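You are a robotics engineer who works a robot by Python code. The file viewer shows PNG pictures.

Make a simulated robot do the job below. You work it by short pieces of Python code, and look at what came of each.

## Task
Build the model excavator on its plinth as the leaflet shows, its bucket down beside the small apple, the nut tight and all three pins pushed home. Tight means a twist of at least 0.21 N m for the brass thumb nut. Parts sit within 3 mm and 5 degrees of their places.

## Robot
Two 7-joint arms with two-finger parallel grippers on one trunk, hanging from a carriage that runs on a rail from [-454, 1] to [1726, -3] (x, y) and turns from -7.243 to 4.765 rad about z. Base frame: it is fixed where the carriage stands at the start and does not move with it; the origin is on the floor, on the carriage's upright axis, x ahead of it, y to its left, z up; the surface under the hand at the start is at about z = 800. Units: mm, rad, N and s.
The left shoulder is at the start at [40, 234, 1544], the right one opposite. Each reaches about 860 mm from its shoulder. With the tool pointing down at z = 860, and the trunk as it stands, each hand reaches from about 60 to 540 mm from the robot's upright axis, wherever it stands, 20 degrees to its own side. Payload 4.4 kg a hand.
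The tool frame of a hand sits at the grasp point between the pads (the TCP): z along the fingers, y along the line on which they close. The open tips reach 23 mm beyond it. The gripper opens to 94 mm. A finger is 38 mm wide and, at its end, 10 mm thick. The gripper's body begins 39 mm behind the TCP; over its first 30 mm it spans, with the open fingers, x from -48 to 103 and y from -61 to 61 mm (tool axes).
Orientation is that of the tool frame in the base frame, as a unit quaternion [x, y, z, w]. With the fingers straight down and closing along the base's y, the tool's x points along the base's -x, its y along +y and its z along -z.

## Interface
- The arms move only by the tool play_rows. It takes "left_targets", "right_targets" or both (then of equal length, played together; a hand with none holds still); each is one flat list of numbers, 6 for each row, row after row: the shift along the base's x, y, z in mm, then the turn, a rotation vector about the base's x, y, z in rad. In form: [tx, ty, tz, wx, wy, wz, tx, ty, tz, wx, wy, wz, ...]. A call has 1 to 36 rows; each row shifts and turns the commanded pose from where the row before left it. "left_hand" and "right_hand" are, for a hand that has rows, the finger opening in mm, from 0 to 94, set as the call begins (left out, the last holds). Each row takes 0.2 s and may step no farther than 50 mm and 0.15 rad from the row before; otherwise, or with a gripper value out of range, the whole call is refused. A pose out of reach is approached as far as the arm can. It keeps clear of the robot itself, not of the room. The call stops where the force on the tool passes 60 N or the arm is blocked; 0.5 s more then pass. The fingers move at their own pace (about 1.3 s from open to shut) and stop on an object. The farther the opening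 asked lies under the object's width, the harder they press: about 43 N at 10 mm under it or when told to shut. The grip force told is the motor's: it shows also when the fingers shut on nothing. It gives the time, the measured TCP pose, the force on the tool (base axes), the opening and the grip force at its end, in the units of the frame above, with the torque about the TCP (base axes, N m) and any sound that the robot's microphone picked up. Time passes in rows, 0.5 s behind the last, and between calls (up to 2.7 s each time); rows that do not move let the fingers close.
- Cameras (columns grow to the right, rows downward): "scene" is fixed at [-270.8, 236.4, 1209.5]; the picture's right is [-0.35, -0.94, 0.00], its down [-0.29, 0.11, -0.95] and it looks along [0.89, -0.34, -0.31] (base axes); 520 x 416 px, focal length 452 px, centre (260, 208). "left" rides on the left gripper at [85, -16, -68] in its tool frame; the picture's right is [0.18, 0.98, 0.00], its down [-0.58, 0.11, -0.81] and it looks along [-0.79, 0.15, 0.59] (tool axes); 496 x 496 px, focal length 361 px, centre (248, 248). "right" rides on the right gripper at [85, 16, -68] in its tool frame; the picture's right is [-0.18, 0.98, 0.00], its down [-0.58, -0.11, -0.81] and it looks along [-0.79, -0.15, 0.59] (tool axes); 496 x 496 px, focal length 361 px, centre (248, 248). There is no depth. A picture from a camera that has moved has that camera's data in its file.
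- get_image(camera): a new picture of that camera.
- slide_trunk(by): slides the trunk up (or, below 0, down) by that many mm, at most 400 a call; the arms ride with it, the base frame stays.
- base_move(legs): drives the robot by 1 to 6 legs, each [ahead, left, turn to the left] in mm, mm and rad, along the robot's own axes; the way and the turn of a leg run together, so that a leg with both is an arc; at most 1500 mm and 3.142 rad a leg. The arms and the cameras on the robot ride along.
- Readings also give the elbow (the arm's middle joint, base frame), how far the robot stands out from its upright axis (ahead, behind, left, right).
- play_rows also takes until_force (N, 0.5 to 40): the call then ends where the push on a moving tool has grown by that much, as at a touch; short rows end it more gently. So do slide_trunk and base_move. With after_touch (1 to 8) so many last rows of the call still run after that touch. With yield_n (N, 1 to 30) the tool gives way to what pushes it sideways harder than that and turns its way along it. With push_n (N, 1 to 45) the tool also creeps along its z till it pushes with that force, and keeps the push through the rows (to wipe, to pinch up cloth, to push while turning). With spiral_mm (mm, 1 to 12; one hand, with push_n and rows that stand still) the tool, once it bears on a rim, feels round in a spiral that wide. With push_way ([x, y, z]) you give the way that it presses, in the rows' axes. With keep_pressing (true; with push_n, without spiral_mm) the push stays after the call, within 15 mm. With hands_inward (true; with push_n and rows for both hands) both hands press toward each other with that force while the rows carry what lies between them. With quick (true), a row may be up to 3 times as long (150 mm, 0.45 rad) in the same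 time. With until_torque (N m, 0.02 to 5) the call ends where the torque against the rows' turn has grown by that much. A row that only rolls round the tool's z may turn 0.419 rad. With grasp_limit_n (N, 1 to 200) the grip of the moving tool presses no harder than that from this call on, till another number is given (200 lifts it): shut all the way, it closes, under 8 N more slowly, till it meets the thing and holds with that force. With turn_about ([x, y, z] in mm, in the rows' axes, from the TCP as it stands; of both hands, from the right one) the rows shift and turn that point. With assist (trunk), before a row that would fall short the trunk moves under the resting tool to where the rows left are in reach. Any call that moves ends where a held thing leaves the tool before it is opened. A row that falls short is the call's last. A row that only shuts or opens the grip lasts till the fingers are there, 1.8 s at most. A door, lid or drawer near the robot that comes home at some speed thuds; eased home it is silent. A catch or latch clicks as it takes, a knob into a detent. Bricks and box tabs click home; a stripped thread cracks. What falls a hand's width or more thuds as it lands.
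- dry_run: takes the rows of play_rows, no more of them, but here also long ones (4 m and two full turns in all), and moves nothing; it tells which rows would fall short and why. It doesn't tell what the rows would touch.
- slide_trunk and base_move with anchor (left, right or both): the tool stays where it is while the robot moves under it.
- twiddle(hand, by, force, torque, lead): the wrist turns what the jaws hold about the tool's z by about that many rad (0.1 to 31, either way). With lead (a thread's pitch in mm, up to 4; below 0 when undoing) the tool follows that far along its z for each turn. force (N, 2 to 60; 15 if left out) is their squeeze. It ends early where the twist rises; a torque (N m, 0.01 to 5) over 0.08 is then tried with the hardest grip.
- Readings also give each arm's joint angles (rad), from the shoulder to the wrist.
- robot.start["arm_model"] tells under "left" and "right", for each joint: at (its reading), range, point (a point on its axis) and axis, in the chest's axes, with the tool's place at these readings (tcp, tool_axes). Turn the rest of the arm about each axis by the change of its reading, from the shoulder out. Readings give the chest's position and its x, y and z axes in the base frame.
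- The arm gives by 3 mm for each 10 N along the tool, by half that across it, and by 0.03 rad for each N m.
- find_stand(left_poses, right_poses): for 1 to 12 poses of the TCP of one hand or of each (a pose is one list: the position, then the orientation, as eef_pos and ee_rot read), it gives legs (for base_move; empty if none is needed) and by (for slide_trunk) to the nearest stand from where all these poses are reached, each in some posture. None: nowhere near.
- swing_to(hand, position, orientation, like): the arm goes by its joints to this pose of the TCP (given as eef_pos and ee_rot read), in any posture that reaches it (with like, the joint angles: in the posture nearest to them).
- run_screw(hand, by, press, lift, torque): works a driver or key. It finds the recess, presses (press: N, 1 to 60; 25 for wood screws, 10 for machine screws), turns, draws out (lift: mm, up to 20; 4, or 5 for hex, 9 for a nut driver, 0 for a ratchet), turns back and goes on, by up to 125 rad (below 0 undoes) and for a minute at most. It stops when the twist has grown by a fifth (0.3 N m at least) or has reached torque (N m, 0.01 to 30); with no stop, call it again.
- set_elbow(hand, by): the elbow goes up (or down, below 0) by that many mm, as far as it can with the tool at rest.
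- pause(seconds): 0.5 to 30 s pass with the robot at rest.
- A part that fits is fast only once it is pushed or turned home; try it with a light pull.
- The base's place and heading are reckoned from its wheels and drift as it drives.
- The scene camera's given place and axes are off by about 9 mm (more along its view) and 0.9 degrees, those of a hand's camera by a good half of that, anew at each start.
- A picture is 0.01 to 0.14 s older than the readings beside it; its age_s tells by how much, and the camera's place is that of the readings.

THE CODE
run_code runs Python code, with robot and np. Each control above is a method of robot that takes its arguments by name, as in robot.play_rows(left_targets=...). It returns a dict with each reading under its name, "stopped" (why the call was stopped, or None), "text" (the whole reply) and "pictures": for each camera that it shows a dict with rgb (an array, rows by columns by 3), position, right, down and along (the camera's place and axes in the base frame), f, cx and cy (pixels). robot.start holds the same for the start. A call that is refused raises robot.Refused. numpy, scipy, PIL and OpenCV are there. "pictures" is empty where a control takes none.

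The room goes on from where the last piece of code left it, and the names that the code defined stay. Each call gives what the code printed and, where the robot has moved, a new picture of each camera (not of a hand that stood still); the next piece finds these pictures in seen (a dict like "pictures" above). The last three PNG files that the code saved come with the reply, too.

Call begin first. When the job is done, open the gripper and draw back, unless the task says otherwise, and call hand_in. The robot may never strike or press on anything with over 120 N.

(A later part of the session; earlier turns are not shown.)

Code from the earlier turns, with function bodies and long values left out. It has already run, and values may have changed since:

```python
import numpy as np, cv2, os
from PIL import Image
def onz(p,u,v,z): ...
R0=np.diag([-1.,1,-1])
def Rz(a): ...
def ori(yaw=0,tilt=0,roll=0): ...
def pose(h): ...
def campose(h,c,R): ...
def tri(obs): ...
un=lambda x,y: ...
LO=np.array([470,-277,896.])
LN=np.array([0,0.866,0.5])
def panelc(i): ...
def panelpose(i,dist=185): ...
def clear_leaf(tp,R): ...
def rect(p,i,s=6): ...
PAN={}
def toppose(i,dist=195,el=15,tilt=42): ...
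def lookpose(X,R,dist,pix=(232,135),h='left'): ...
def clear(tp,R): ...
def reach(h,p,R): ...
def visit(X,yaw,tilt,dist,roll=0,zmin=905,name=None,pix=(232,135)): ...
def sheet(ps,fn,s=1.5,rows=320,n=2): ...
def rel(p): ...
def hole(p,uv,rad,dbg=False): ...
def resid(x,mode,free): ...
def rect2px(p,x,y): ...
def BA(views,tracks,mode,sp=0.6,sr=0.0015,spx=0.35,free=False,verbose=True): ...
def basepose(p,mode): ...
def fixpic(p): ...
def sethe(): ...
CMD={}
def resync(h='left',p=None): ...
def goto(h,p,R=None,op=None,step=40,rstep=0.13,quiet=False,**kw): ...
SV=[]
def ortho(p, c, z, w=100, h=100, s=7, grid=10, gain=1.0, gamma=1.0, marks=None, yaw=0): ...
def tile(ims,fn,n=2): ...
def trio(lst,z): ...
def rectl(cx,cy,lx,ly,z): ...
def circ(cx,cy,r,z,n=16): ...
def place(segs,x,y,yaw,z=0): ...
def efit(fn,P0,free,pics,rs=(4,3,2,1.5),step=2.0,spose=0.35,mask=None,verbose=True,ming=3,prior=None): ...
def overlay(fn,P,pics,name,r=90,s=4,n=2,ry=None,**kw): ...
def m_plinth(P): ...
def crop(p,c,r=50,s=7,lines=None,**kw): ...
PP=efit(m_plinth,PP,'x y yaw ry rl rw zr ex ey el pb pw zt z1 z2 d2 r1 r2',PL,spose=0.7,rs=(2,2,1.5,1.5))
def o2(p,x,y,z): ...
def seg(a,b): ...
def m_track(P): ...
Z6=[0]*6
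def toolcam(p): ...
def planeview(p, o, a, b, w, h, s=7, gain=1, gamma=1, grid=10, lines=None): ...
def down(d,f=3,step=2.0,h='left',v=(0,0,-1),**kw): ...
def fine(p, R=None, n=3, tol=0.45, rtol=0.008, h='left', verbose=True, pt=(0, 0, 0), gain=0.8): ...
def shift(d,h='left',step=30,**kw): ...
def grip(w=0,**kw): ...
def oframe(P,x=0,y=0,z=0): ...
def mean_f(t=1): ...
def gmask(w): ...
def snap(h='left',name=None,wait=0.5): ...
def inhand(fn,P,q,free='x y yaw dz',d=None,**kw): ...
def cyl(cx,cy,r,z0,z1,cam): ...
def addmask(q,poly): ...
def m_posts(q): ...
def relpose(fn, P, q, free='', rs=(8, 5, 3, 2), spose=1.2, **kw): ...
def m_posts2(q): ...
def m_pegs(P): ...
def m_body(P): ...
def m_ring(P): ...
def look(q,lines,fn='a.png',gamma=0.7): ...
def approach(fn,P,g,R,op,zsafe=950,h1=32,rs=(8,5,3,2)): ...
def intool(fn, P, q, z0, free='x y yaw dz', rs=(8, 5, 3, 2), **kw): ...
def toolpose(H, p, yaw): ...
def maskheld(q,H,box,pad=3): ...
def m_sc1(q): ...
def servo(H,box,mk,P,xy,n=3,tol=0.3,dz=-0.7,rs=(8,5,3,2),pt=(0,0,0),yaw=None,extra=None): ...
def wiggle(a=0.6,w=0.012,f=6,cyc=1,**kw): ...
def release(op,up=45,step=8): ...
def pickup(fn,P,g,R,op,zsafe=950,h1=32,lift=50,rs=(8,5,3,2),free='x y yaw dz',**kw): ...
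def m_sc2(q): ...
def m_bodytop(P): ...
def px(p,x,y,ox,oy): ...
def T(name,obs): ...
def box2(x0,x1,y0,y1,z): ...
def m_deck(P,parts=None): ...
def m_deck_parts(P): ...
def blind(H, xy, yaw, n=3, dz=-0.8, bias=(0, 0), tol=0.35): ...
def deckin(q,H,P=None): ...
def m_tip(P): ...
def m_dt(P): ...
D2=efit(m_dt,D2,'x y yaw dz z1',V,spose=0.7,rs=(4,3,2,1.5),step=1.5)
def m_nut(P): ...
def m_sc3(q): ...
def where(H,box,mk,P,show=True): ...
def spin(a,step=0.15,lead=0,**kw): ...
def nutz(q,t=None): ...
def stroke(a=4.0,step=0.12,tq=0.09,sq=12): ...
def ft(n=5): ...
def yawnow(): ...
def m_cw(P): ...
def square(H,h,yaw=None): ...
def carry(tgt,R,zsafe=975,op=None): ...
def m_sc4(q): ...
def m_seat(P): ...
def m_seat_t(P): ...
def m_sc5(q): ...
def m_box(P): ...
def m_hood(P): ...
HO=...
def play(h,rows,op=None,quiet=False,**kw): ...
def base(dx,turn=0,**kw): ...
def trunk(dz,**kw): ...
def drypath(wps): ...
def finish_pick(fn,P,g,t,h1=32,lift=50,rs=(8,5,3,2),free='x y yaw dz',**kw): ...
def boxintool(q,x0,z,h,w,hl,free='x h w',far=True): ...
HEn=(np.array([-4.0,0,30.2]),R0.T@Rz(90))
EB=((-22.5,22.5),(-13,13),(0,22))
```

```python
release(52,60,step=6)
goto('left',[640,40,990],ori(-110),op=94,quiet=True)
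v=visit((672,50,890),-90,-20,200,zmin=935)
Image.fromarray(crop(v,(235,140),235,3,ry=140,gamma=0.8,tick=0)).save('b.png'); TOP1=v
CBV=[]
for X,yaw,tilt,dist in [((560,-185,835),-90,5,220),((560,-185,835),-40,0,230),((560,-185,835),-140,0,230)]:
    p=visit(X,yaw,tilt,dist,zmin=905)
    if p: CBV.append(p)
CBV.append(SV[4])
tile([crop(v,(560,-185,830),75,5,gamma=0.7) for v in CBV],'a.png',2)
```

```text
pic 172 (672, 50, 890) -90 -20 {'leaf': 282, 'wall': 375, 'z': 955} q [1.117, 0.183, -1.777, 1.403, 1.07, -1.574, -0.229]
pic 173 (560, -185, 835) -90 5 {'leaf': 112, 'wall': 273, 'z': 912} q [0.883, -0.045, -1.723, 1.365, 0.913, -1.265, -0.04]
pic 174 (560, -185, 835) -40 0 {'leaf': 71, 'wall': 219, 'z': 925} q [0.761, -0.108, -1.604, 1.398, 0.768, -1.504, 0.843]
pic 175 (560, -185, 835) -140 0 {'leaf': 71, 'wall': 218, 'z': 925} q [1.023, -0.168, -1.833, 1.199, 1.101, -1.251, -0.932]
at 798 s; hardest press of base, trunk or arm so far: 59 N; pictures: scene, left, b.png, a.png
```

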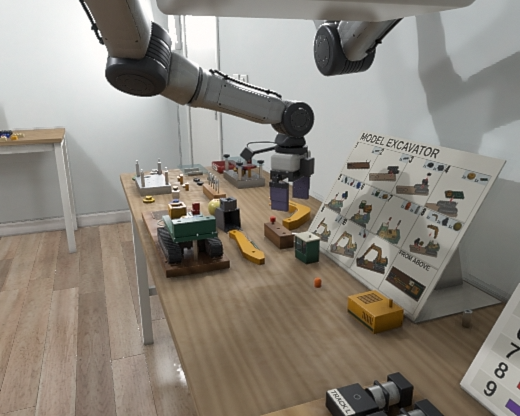

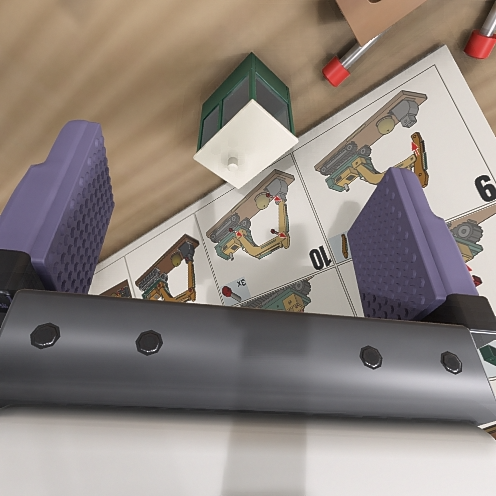

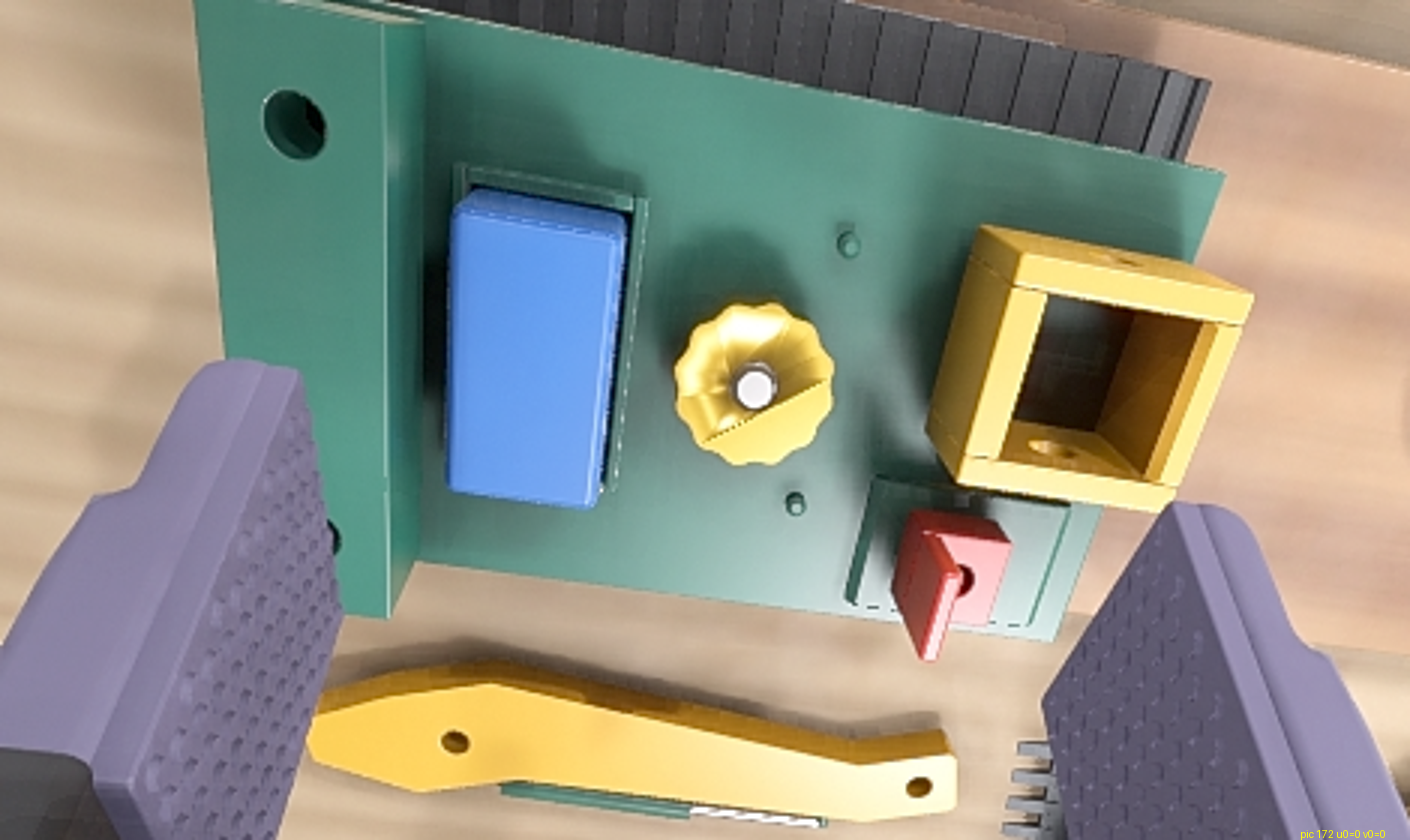

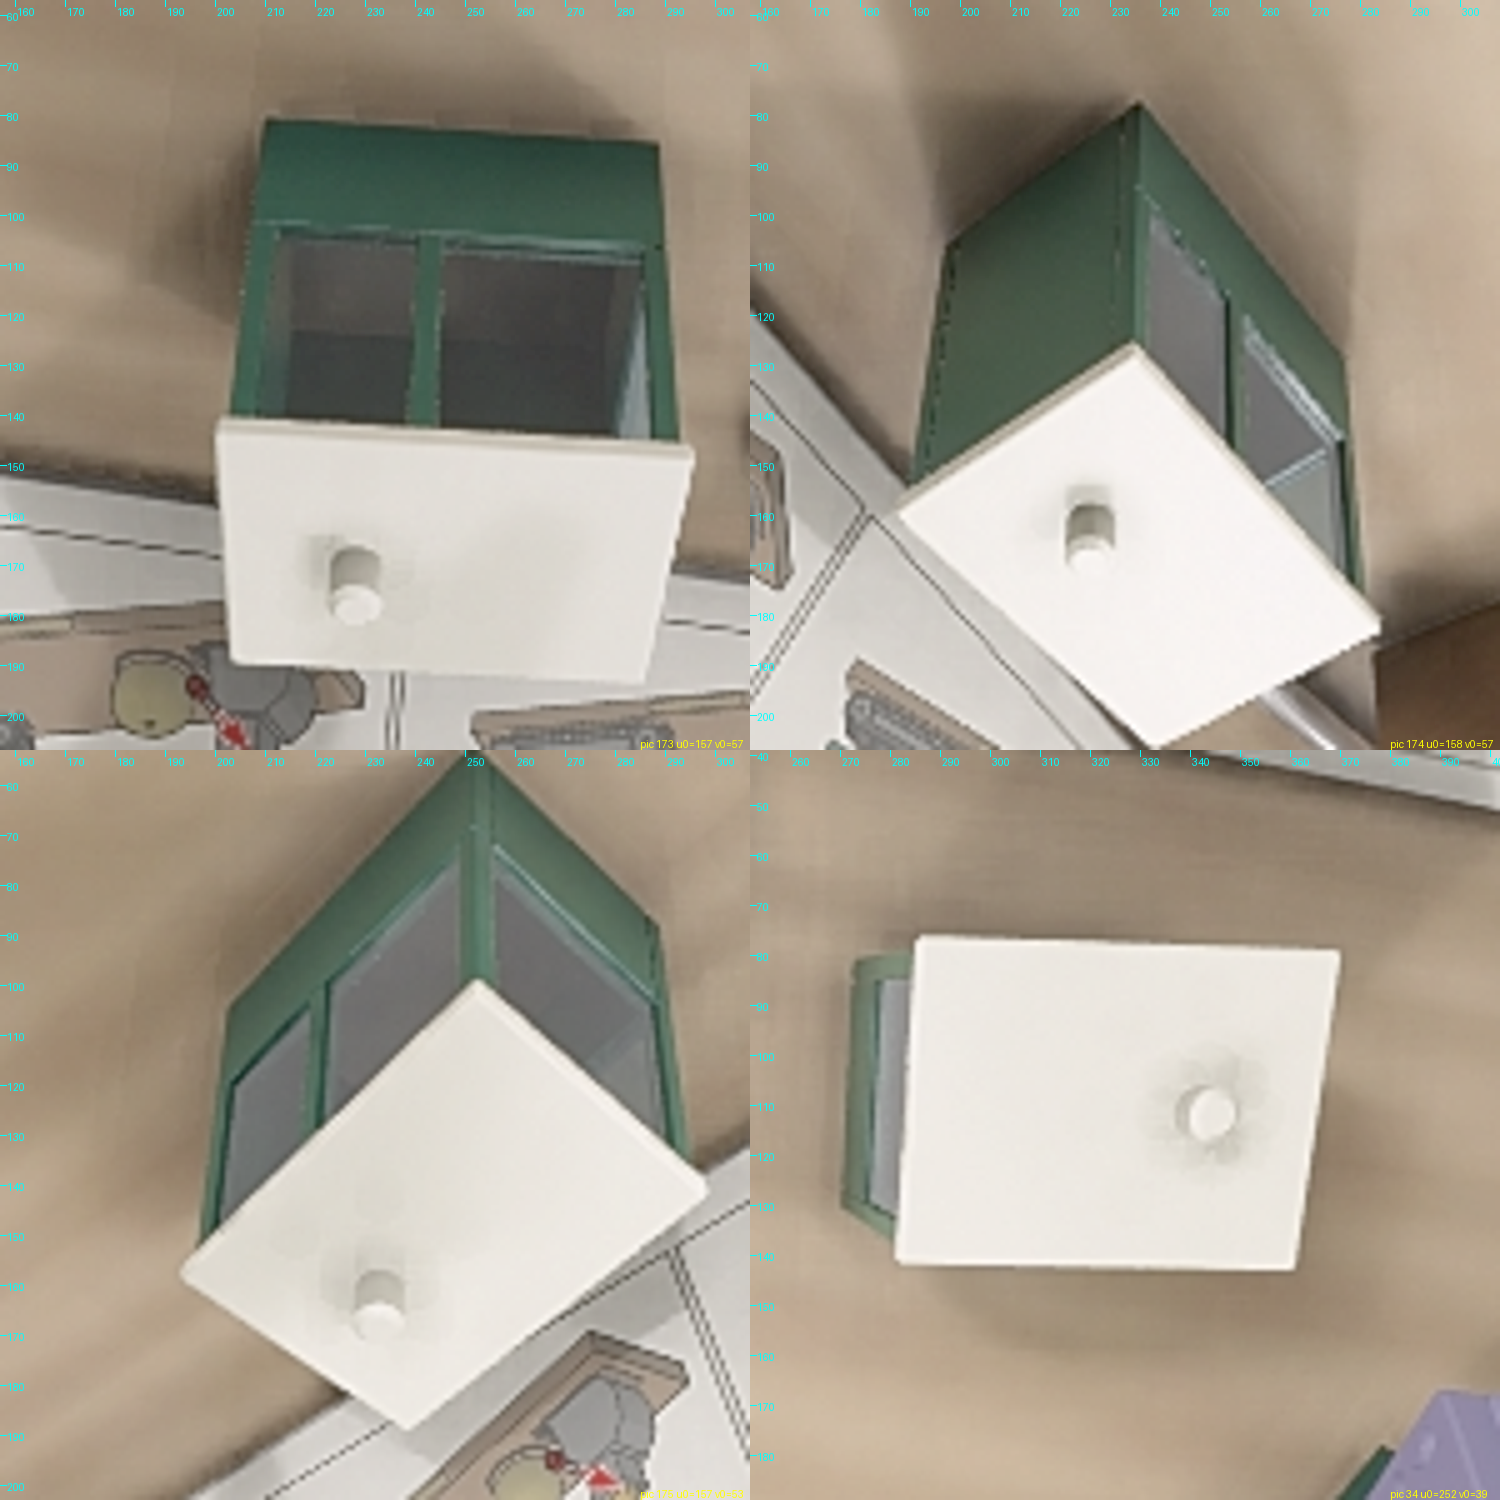

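```python
a,b,c,d=CBV
pts=dict(r_rp=[(a,200.2,143.4),(b,234.8,128.2),(c,193.2,157.6)],r_fp=[(a,295.8,148.6),(b,284.4,183),(c,252.4,101)],r_rm=[(a,203.2,189.4),(b,187.6,160.2),(c,239,189)],r_fm=[(a,286,193.6),(c,298.6,141.4)],
 b_rp=[(a,210.2,80.8),(b,236,77.2),(c,202.8,104)],b_fp=[(a,288.6,85.8),(b,276.4,128),(c,252.4,52)],peg=[(a,228.2,178.2),(b,226.2,168.6),(c,233,167.6)])
for k,v in pts.items(): print(k,*tri(v))
print(onz(b,197.2,106,800.5),onz(c,288.4,87.4,800.5))
```

```text
r_rp [ 542.806 -172.351  856.822] [0.5, 0.9, 1.1]
r_fp [ 591.164 -166.213  857.04 ] [0.7, 0.6, 0.7]
r_rm [ 547.144 -207.054  857.259] [0.1, 0.3, 0.3]
r_fm [ 595.684 -200.098  857.955] [0.2, 0.2]
b_rp [ 543.903 -173.469  802.108] [0.7, 0.6, 0.9]
b_fp [ 590.131 -168.31   801.278] [1.1, 0.6, 0.4]
peg [ 559.384 -188.085  863.238] [0.7, 0.7, 0.7]
[ 548.416 -207.074  800.5  ] [ 593.701 -200.306  800.5  ]
at 798 s; hardest press of base, trunk or arm so far: 59 N; pictures: none, as the robot has not moved
```

```python
def m_cab(P,sides=('p',)):
    s=rectl(P['rx'],0,P['rl'],P['rw'],P['zt'])+circ(P['px'],P['py'],P['pr'],P['pz'],10)
    l,w=P['bl']/2,P['bw']/2
    if 'p' in sides: s+=seg((-l,w,P['zb']),(l,w,P['zb']))+seg((-l,w,P['zb']),(-l,w,P['zb']+35))+seg((l,w,P['zb']),(l,w,P['zb']+35))
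    if 'r' in sides: s+=seg((-l,-w,P['zb']),(-l,w,P['zb']))+seg((-l,-w,P['zb']),(-l,-w,P['zb']+35))+seg((-l,w,P['zb']),(-l,w,P['zb']+35))
    if 'f' in sides: s+=seg((l,-w,P['zb']),(l,w,P['zb']))+seg((l,-w,P['zb']),(l,-w,P['zb']+35))+seg((l,w,P['zb']),(l,w,P['zb']+35))
    return place(s,P['x'],P['y'],P['yaw'],P.get('dz',0))
CA=dict(x=569.1,y=-186.7,yaw=7.2,rx=0,rl=48.7,rw=34.8,zt=857.1,px=-9.8,py=0,pr=2.3,pz=863.3,bl=46.5,bw=33,zb=801.3)
CA=efit(m_cab,CA,'x y yaw rl rw zt px py pr pz bl bw zb rx',CBV[:3],spose=0.6,rs=(3,2,1.5),step=1.5)
tile([crop(v,(567,-185,830),80,4,gamma=0.7,lines=m_cab(CA,'prf')+o) for v,o in zip(CBV,list(CA['_off'])+[np.zeros(3)])],'a.png',2)
for yw in (0,-90,-180):
    R=ori(CA['yaw']+yw); g=oframe(CA,0,0,857-22+23); print(yw,clear(g,R),((g+np.array([[x,y,z] for x,y,z in[(25,61,-39),(-25,61,-39),(25,-61,-39),(-25,-61,-39),(48,50,-65),(48,-50,-65),(-48,50,-65),(-48,-50,-65),(19,40,23),(19,-40,23),(-19,40,23),(-19,-40,23)]])@R.T-LO)@LN).round())
```

```text
x=569.20(0.36) y=-186.53(0.54) yaw=7.01(0.06) rl=49.45(0.20) rw=36.48(0.15) zt=856.67(0.70) px=-9.92(0.12) py=-0.36(0.19) pr=3.08(0.08) pz=863.26(0.71) bl=46.94(0.20) bw=32.44(0.17) zb=802.49(0.90) rx=0.26(0.05) | n [180, 178, 180] of 183 rms 0.25 off [[0.0, -0.1, -0.1], [0.0, -0.5, -0.3], [-0.0, 0.6, 0.5]]
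0 {'leaf': -3, 'wall': 196, 'z': 835} [129. 134.  24.  29. 130.  44. 140.  54.  80.  11.  84.  15.]
-90 {'leaf': 25, 'wall': 207, 'z': 835} [107.  64.  94.  51. 138. 128.  56.  45.  68.  60.  36.  27.]
-180 {'leaf': -3, 'wall': 202, 'z': 835} [ 29.  24. 134. 129.  54. 140.  44. 130.  15.  84.  11.  80.]
at 798 s; hardest press of base, trunk or arm so far: 59 N; pictures: a.png
```

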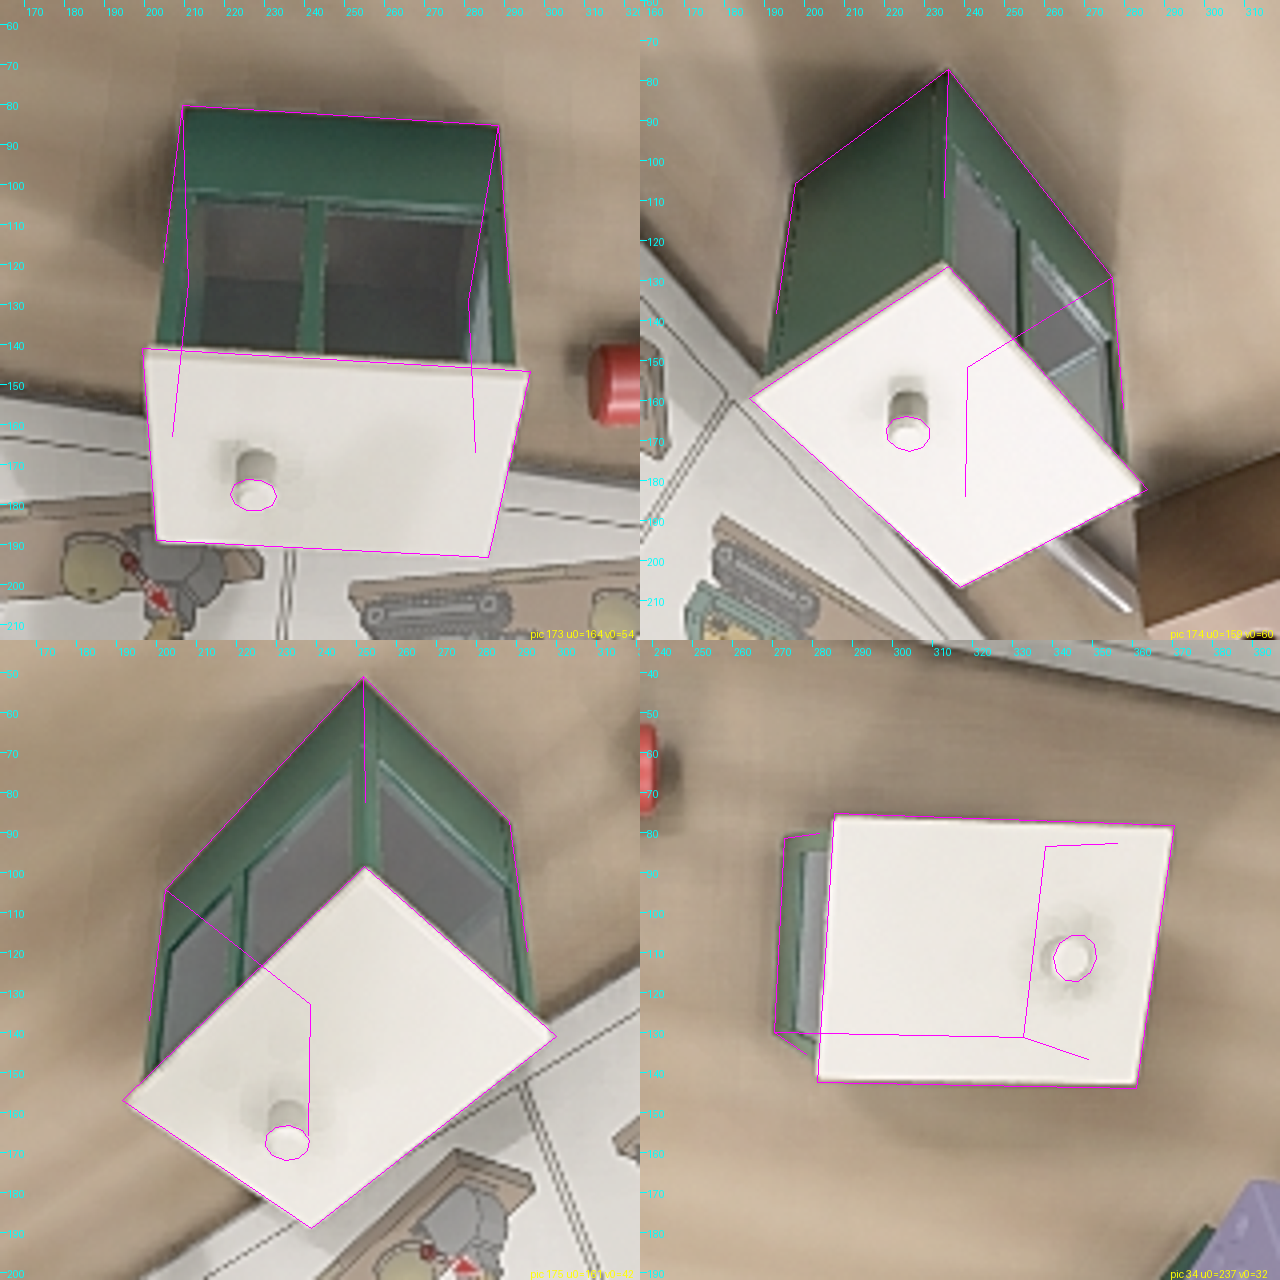

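```python
import inspect
print(CA,HO,D2,PP)
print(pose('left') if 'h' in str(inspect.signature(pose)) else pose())
```

```text
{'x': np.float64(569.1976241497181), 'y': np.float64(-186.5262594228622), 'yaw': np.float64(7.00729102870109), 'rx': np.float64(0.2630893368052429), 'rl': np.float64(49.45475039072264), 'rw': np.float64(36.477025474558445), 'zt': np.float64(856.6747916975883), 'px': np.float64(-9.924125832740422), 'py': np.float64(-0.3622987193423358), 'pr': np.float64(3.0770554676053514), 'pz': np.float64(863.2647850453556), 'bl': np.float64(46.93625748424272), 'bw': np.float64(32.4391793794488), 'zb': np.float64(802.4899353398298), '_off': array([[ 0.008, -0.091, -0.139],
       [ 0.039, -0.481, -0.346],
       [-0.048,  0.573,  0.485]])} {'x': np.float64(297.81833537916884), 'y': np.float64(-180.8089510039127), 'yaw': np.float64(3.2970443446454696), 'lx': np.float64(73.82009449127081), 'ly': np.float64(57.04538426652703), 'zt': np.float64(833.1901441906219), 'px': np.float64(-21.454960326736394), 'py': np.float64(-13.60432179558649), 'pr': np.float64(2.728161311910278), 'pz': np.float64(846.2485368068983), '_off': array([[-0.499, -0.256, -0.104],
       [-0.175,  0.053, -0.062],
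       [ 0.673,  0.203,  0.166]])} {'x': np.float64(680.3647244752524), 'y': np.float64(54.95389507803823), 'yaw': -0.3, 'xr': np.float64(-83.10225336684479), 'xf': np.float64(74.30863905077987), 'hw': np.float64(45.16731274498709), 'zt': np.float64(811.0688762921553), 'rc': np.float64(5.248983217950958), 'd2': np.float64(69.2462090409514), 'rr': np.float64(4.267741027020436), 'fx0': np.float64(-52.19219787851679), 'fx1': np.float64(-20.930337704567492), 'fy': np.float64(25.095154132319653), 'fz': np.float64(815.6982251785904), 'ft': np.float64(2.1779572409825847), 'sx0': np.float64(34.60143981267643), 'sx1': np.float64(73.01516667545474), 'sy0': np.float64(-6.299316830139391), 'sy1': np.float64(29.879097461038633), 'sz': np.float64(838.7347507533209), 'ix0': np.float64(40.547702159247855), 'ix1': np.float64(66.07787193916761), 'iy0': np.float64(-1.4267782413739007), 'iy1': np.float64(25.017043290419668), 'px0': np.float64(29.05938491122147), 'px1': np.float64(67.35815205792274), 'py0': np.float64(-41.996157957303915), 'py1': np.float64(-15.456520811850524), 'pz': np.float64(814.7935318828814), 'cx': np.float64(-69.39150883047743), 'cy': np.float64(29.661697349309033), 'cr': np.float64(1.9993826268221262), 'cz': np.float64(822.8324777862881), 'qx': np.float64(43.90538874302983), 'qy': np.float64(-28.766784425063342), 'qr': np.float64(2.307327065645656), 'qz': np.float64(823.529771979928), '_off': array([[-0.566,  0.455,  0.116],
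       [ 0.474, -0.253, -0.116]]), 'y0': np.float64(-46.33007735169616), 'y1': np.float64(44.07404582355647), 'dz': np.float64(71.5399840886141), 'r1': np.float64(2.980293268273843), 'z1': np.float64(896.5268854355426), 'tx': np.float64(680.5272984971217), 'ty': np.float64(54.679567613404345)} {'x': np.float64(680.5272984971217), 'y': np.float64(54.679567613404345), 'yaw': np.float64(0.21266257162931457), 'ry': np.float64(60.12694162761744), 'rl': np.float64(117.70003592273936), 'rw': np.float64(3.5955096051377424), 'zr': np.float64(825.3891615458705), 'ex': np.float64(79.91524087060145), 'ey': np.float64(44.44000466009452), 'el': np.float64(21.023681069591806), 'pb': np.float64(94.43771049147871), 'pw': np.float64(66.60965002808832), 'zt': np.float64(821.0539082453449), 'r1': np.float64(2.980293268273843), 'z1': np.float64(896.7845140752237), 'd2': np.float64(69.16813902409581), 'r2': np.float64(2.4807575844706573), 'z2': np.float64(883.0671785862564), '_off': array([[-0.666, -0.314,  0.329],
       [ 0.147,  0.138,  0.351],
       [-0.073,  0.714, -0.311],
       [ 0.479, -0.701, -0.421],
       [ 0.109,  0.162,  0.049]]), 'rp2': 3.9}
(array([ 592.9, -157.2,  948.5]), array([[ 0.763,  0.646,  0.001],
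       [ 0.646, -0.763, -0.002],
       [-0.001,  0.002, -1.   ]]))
at 798 s; hardest press of base, trunk or arm so far: 59 N; pictures: none, as the robot has not moved
```

```python
tile([rect(PAN[i],i,7) for i in (5,6,7,8)],'a.png',2)
tile([rect(PAN[i],i,7) for i in (9,10,11,0)],'b.png',2)
```

```text
at 798 s; hardest press of base, trunk or arm so far: 59 N; pictures: a.png, b.png
```

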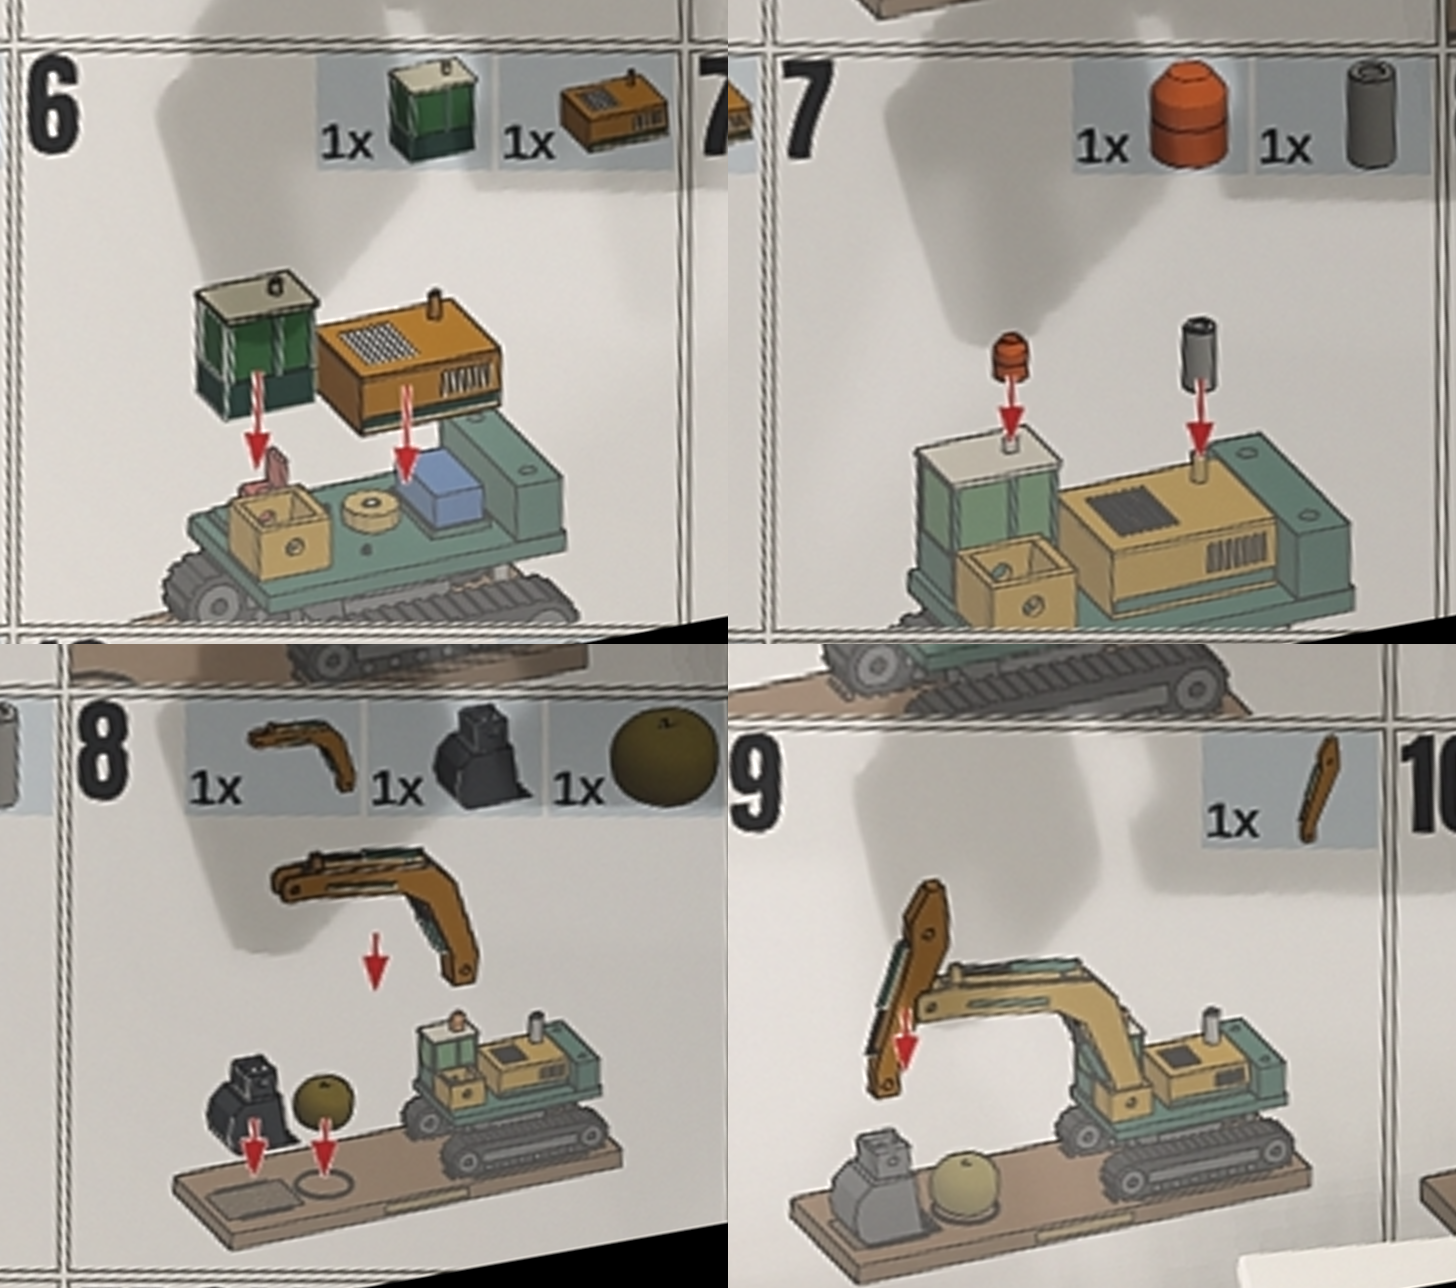

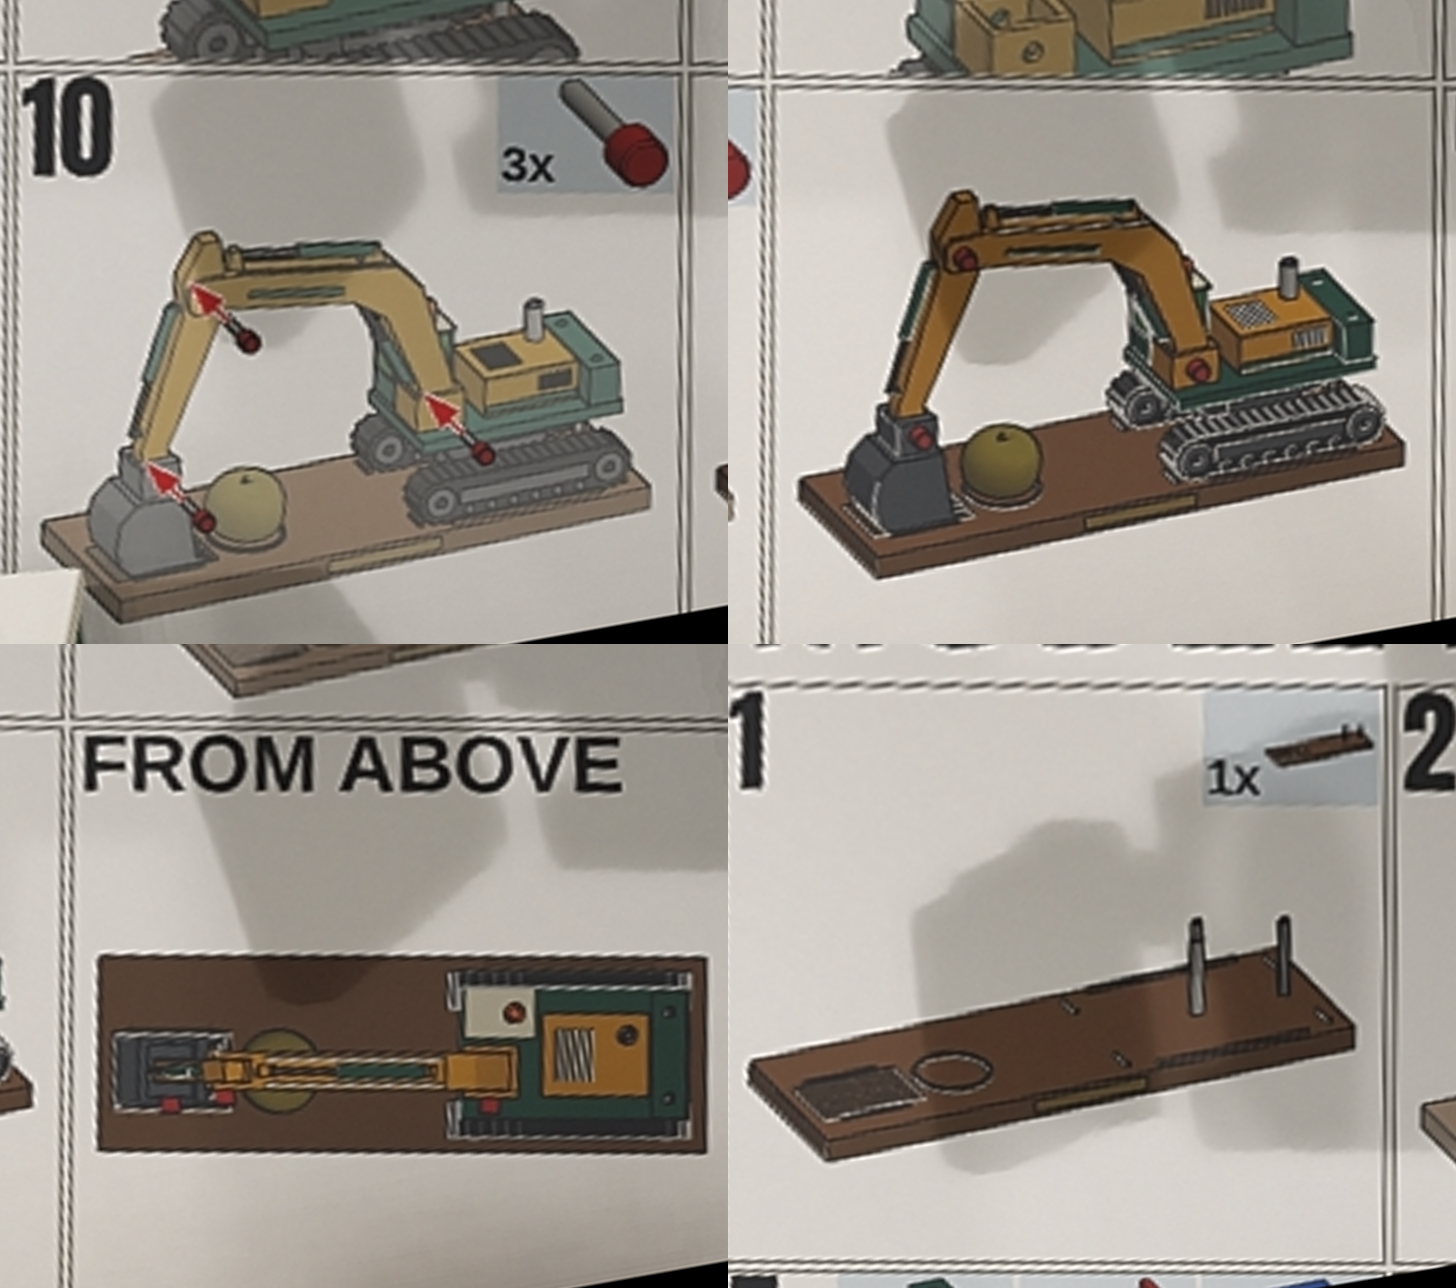

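```python
Rc=ori(CA['yaw']-90); g=oframe(CA,0.1,0,858)
print(g,clear(g,Rc))
ok=drypath([(np.array([g[0],g[1],950]),Rc),(g,Rc),(np.array([g[0],g[1],1010]),Rc),(oframe(D2,48.2,-28.7,1010),ori(-90.3)),(oframe(D2,48.2,-28.7,940),ori(-90.3))])
fcab=lambda P:m_cab(P,('p',))
if ok: q,t=approach(fcab,CA,g,Rc,66,zsafe=950,h1=38)
```

```text
[ 569.297 -186.514  858.   ] {'leaf': 26, 'wall': 207, 'z': 835}
16 rows: left hand would fall short: row 9 (row 9: the arm would meet the other arm; short by 9.0 mm and 0.0 rad; another posture of the arm reaches the last pose; with assist the robot looks for a place from which the rows are in reach)
at 798 s; hardest press of base, trunk or arm so far: 59 N; pictures: scene
```

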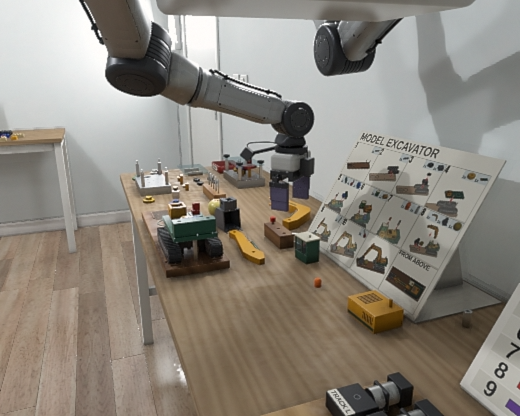

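```python
ok=drypath([(np.array([g[0],g[1],950]),Rc),(g,Rc),(np.array([g[0],g[1],950]),Rc),(np.array([580,-90,1000]),Rc),(oframe(D2,48.2,-28.7,1000),ori(-90.3)),(oframe(D2,48.2,-28.7,940),ori(-90.3))])
if ok: q,t=approach(fcab,CA,g,Rc,66,zsafe=950,h1=38)
```

```text
15 rows: every row is in reach
 | n [151] of 151 rms 0.28 off [[-0.1, -1.2, -1.5]]
hover [ 568.834 -187.848  896.074] [ 568.983 -186.664  897.595] [ 569.297 -186.514  858.   ]
at 802 s; hardest press of base, trunk or arm so far: 59 N; pictures: scene, left, a.png
```

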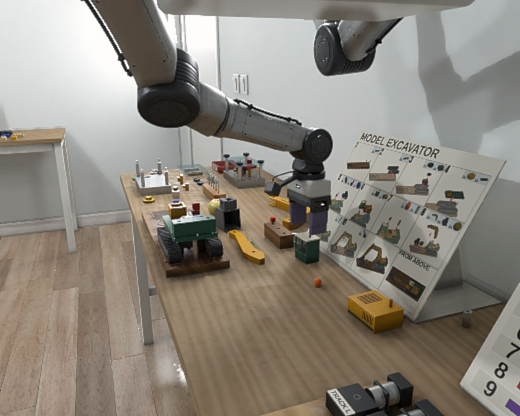

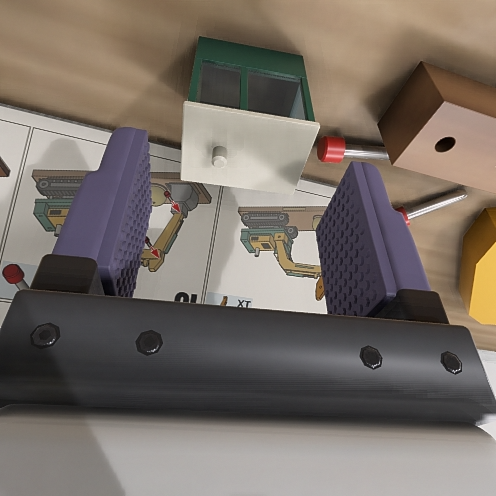

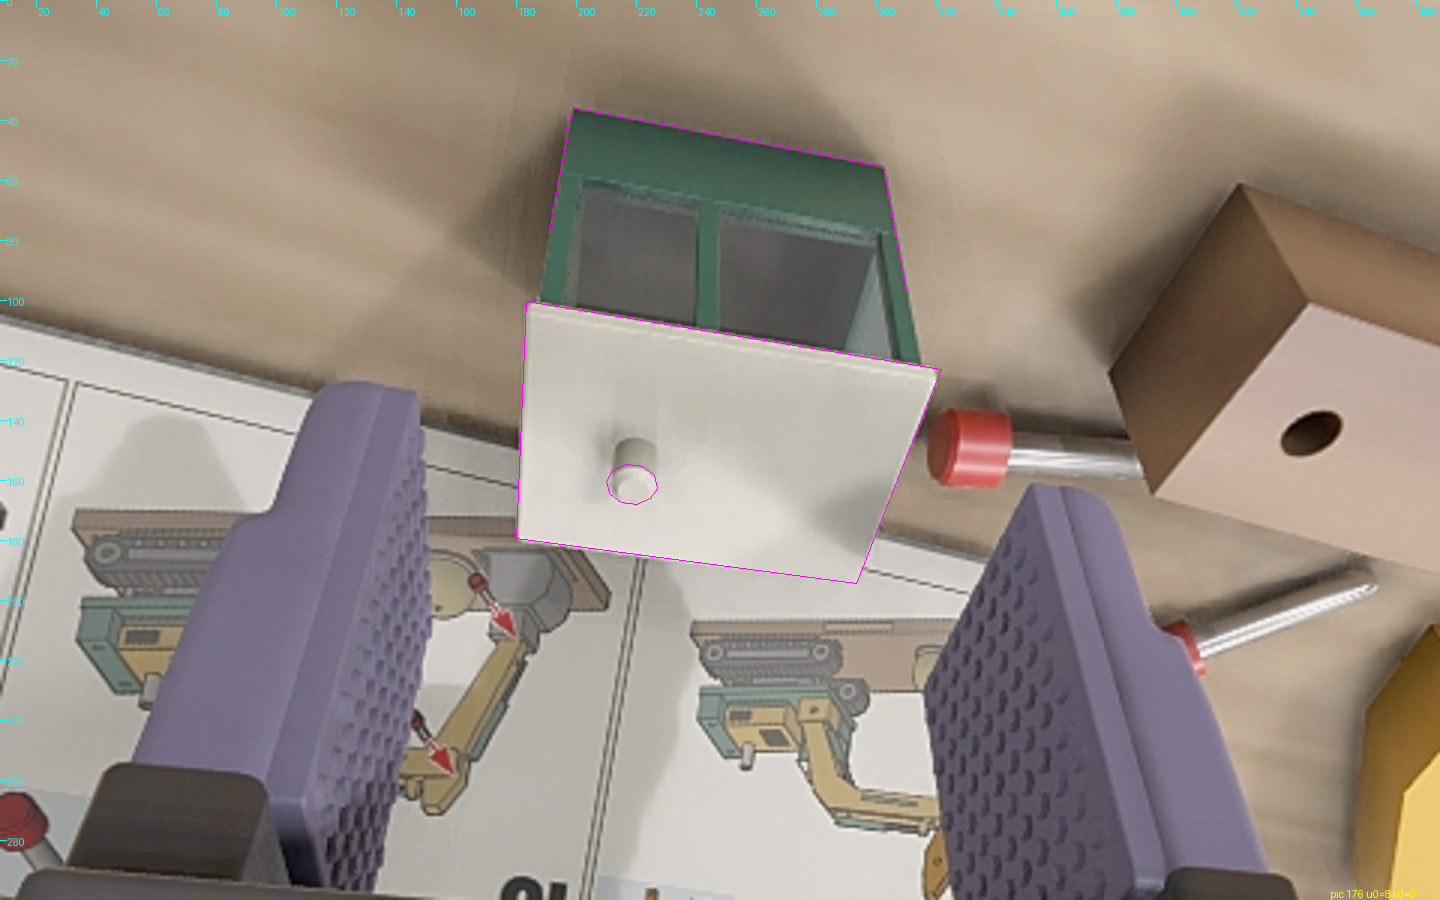

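```python
print([onz(q,u,v,z).round(1) for u,v,z in [(393,165,830),(444,101,830),(421,61,800),(378,125,800)]])
HC,QC=finish_pick(fcab,CA,g,t,h1=38,lift=50,grasp_limit_n=20)
```

```text
[array([ 646.4, -192. ,  830. ]), array([ 646.1, -156.4,  830. ]), array([ 643.9, -155.1,  800. ]), array([ 644.4, -190.5,  800. ])]
 | n [138] of 151 rms 0.44 off [[-0.5, -0.1, -1.3]]
low [ 568.716 -186.246  862.812] [ 569.266 -186.114  864.101] [ 569.297 -186.514  858.   ]
left p [ 569.1 -188.8  857. ] yaw -83.0 z [-0.003 -0.    -1.   ] F [-0.2, -0.1, 0.1] T [-0.02, 0.02, 0.01] w 49.1 gf 20.6 | stop: None 
grasp [ 569.329 -188.302  857.459]
meanF [0.12, -0.17, -0.3] T [0.0, 0.01, 0.01] w 49.1 gf 20.8
x=569.07(0.04) y=-187.33(0.06) yaw=6.78(0.13) dz=48.68(0.07) | n [97] of 151 rms 0.36 off [[-0.0, 0.0, -0.0]]
in tool [ 0.875  0.043 59.204] rot [ 0.126  0.096 89.839]
at 811 s; hardest press of base, trunk or arm so far: 59 N; pictures: scene, left, a.png
```

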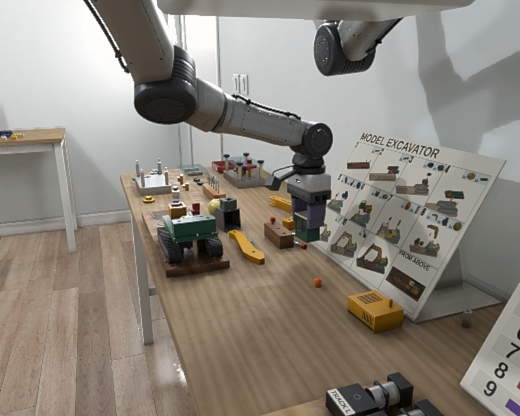

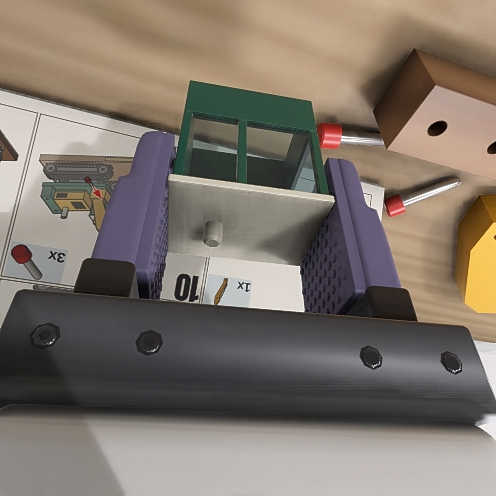

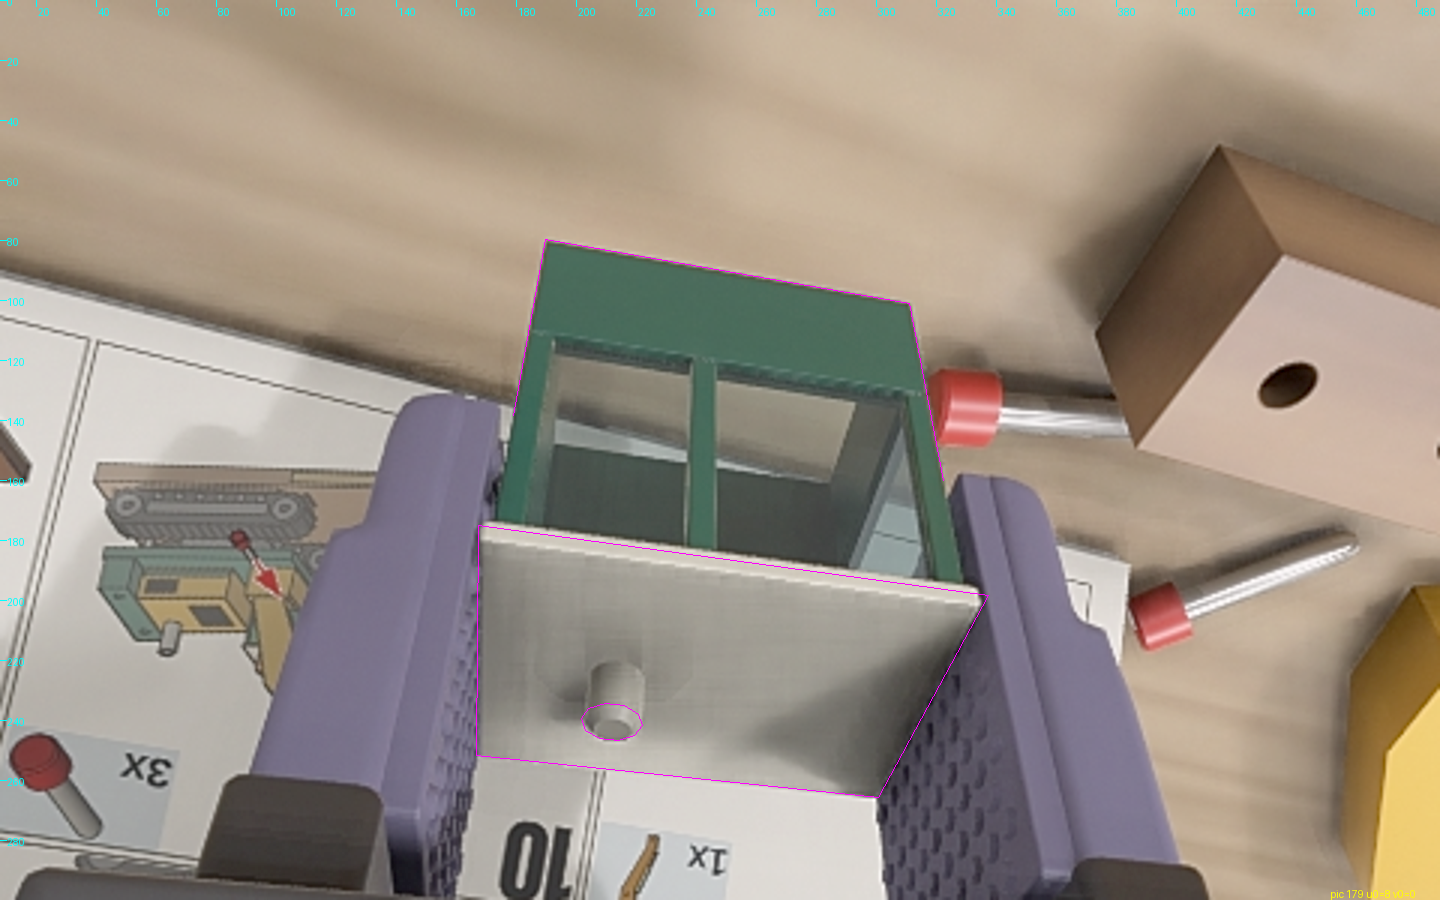

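```python
HC2=(np.array([0.875,0.043,57.0]),R0.T@Rz(90))
print(R0@HC[1], R0@HC2[1])
```

```text
[[ 0.003 -1.     0.   ]
 [ 1.     0.003 -0.002]
 [ 0.002  0.     1.   ]] [[ 0. -1.  0.]
 [ 1.  0.  0.]
 [ 0.  0.  1.]]
at 811 s; hardest press of base, trunk or arm so far: 59 N; pictures: none, as the robot has not moved
```

```python
cxy=oframe(D2,48.2,-28.73,0)
tp,Rt=toolpose(HC2,[cxy[0],cxy[1],922],D2['yaw'])
c=CMD['left'][0]
goto('left',[c[0],c[1]+10,950],step=25,quiet=True)
goto('left',[580,-90,1000],step=30,quiet=True)
carry(tp,Rt,zsafe=1000)
bxC=((-25,25),(-18,18),(0,57))
mkC=lambda q:(lambda P:m_deck(P,['out','pad','sock']))
q,o=servo(HC2,bxC,mkC,D2,cxy,n=2,yaw=D2['yaw'])
```

```text
servo 0 obj [727.28  25.1  922.16] err [1.13 0.87] yawerr -0.26 tilt [-2. -2.] off [ 1.2 -0.4 -0.7] F [0.12, 0.18, -0.17]
servo 1 obj [728.38  26.34 921.42] err [ 0.03 -0.37] yawerr -0.26 tilt [-1. -1.] off [ 0.4 -0.3 -0.5] F [0.15, 0.22, -0.1]
servo 2 obj [727.99  25.42 921.41] err [0.42 0.55] yawerr 0.36 tilt [-3. -3.] off [-0.2 -0.8 -0.2] F [0.27, 0.36, 0.0]
at 819 s; hardest press of base, trunk or arm so far: 59 N; pictures: scene, left, a.png
```

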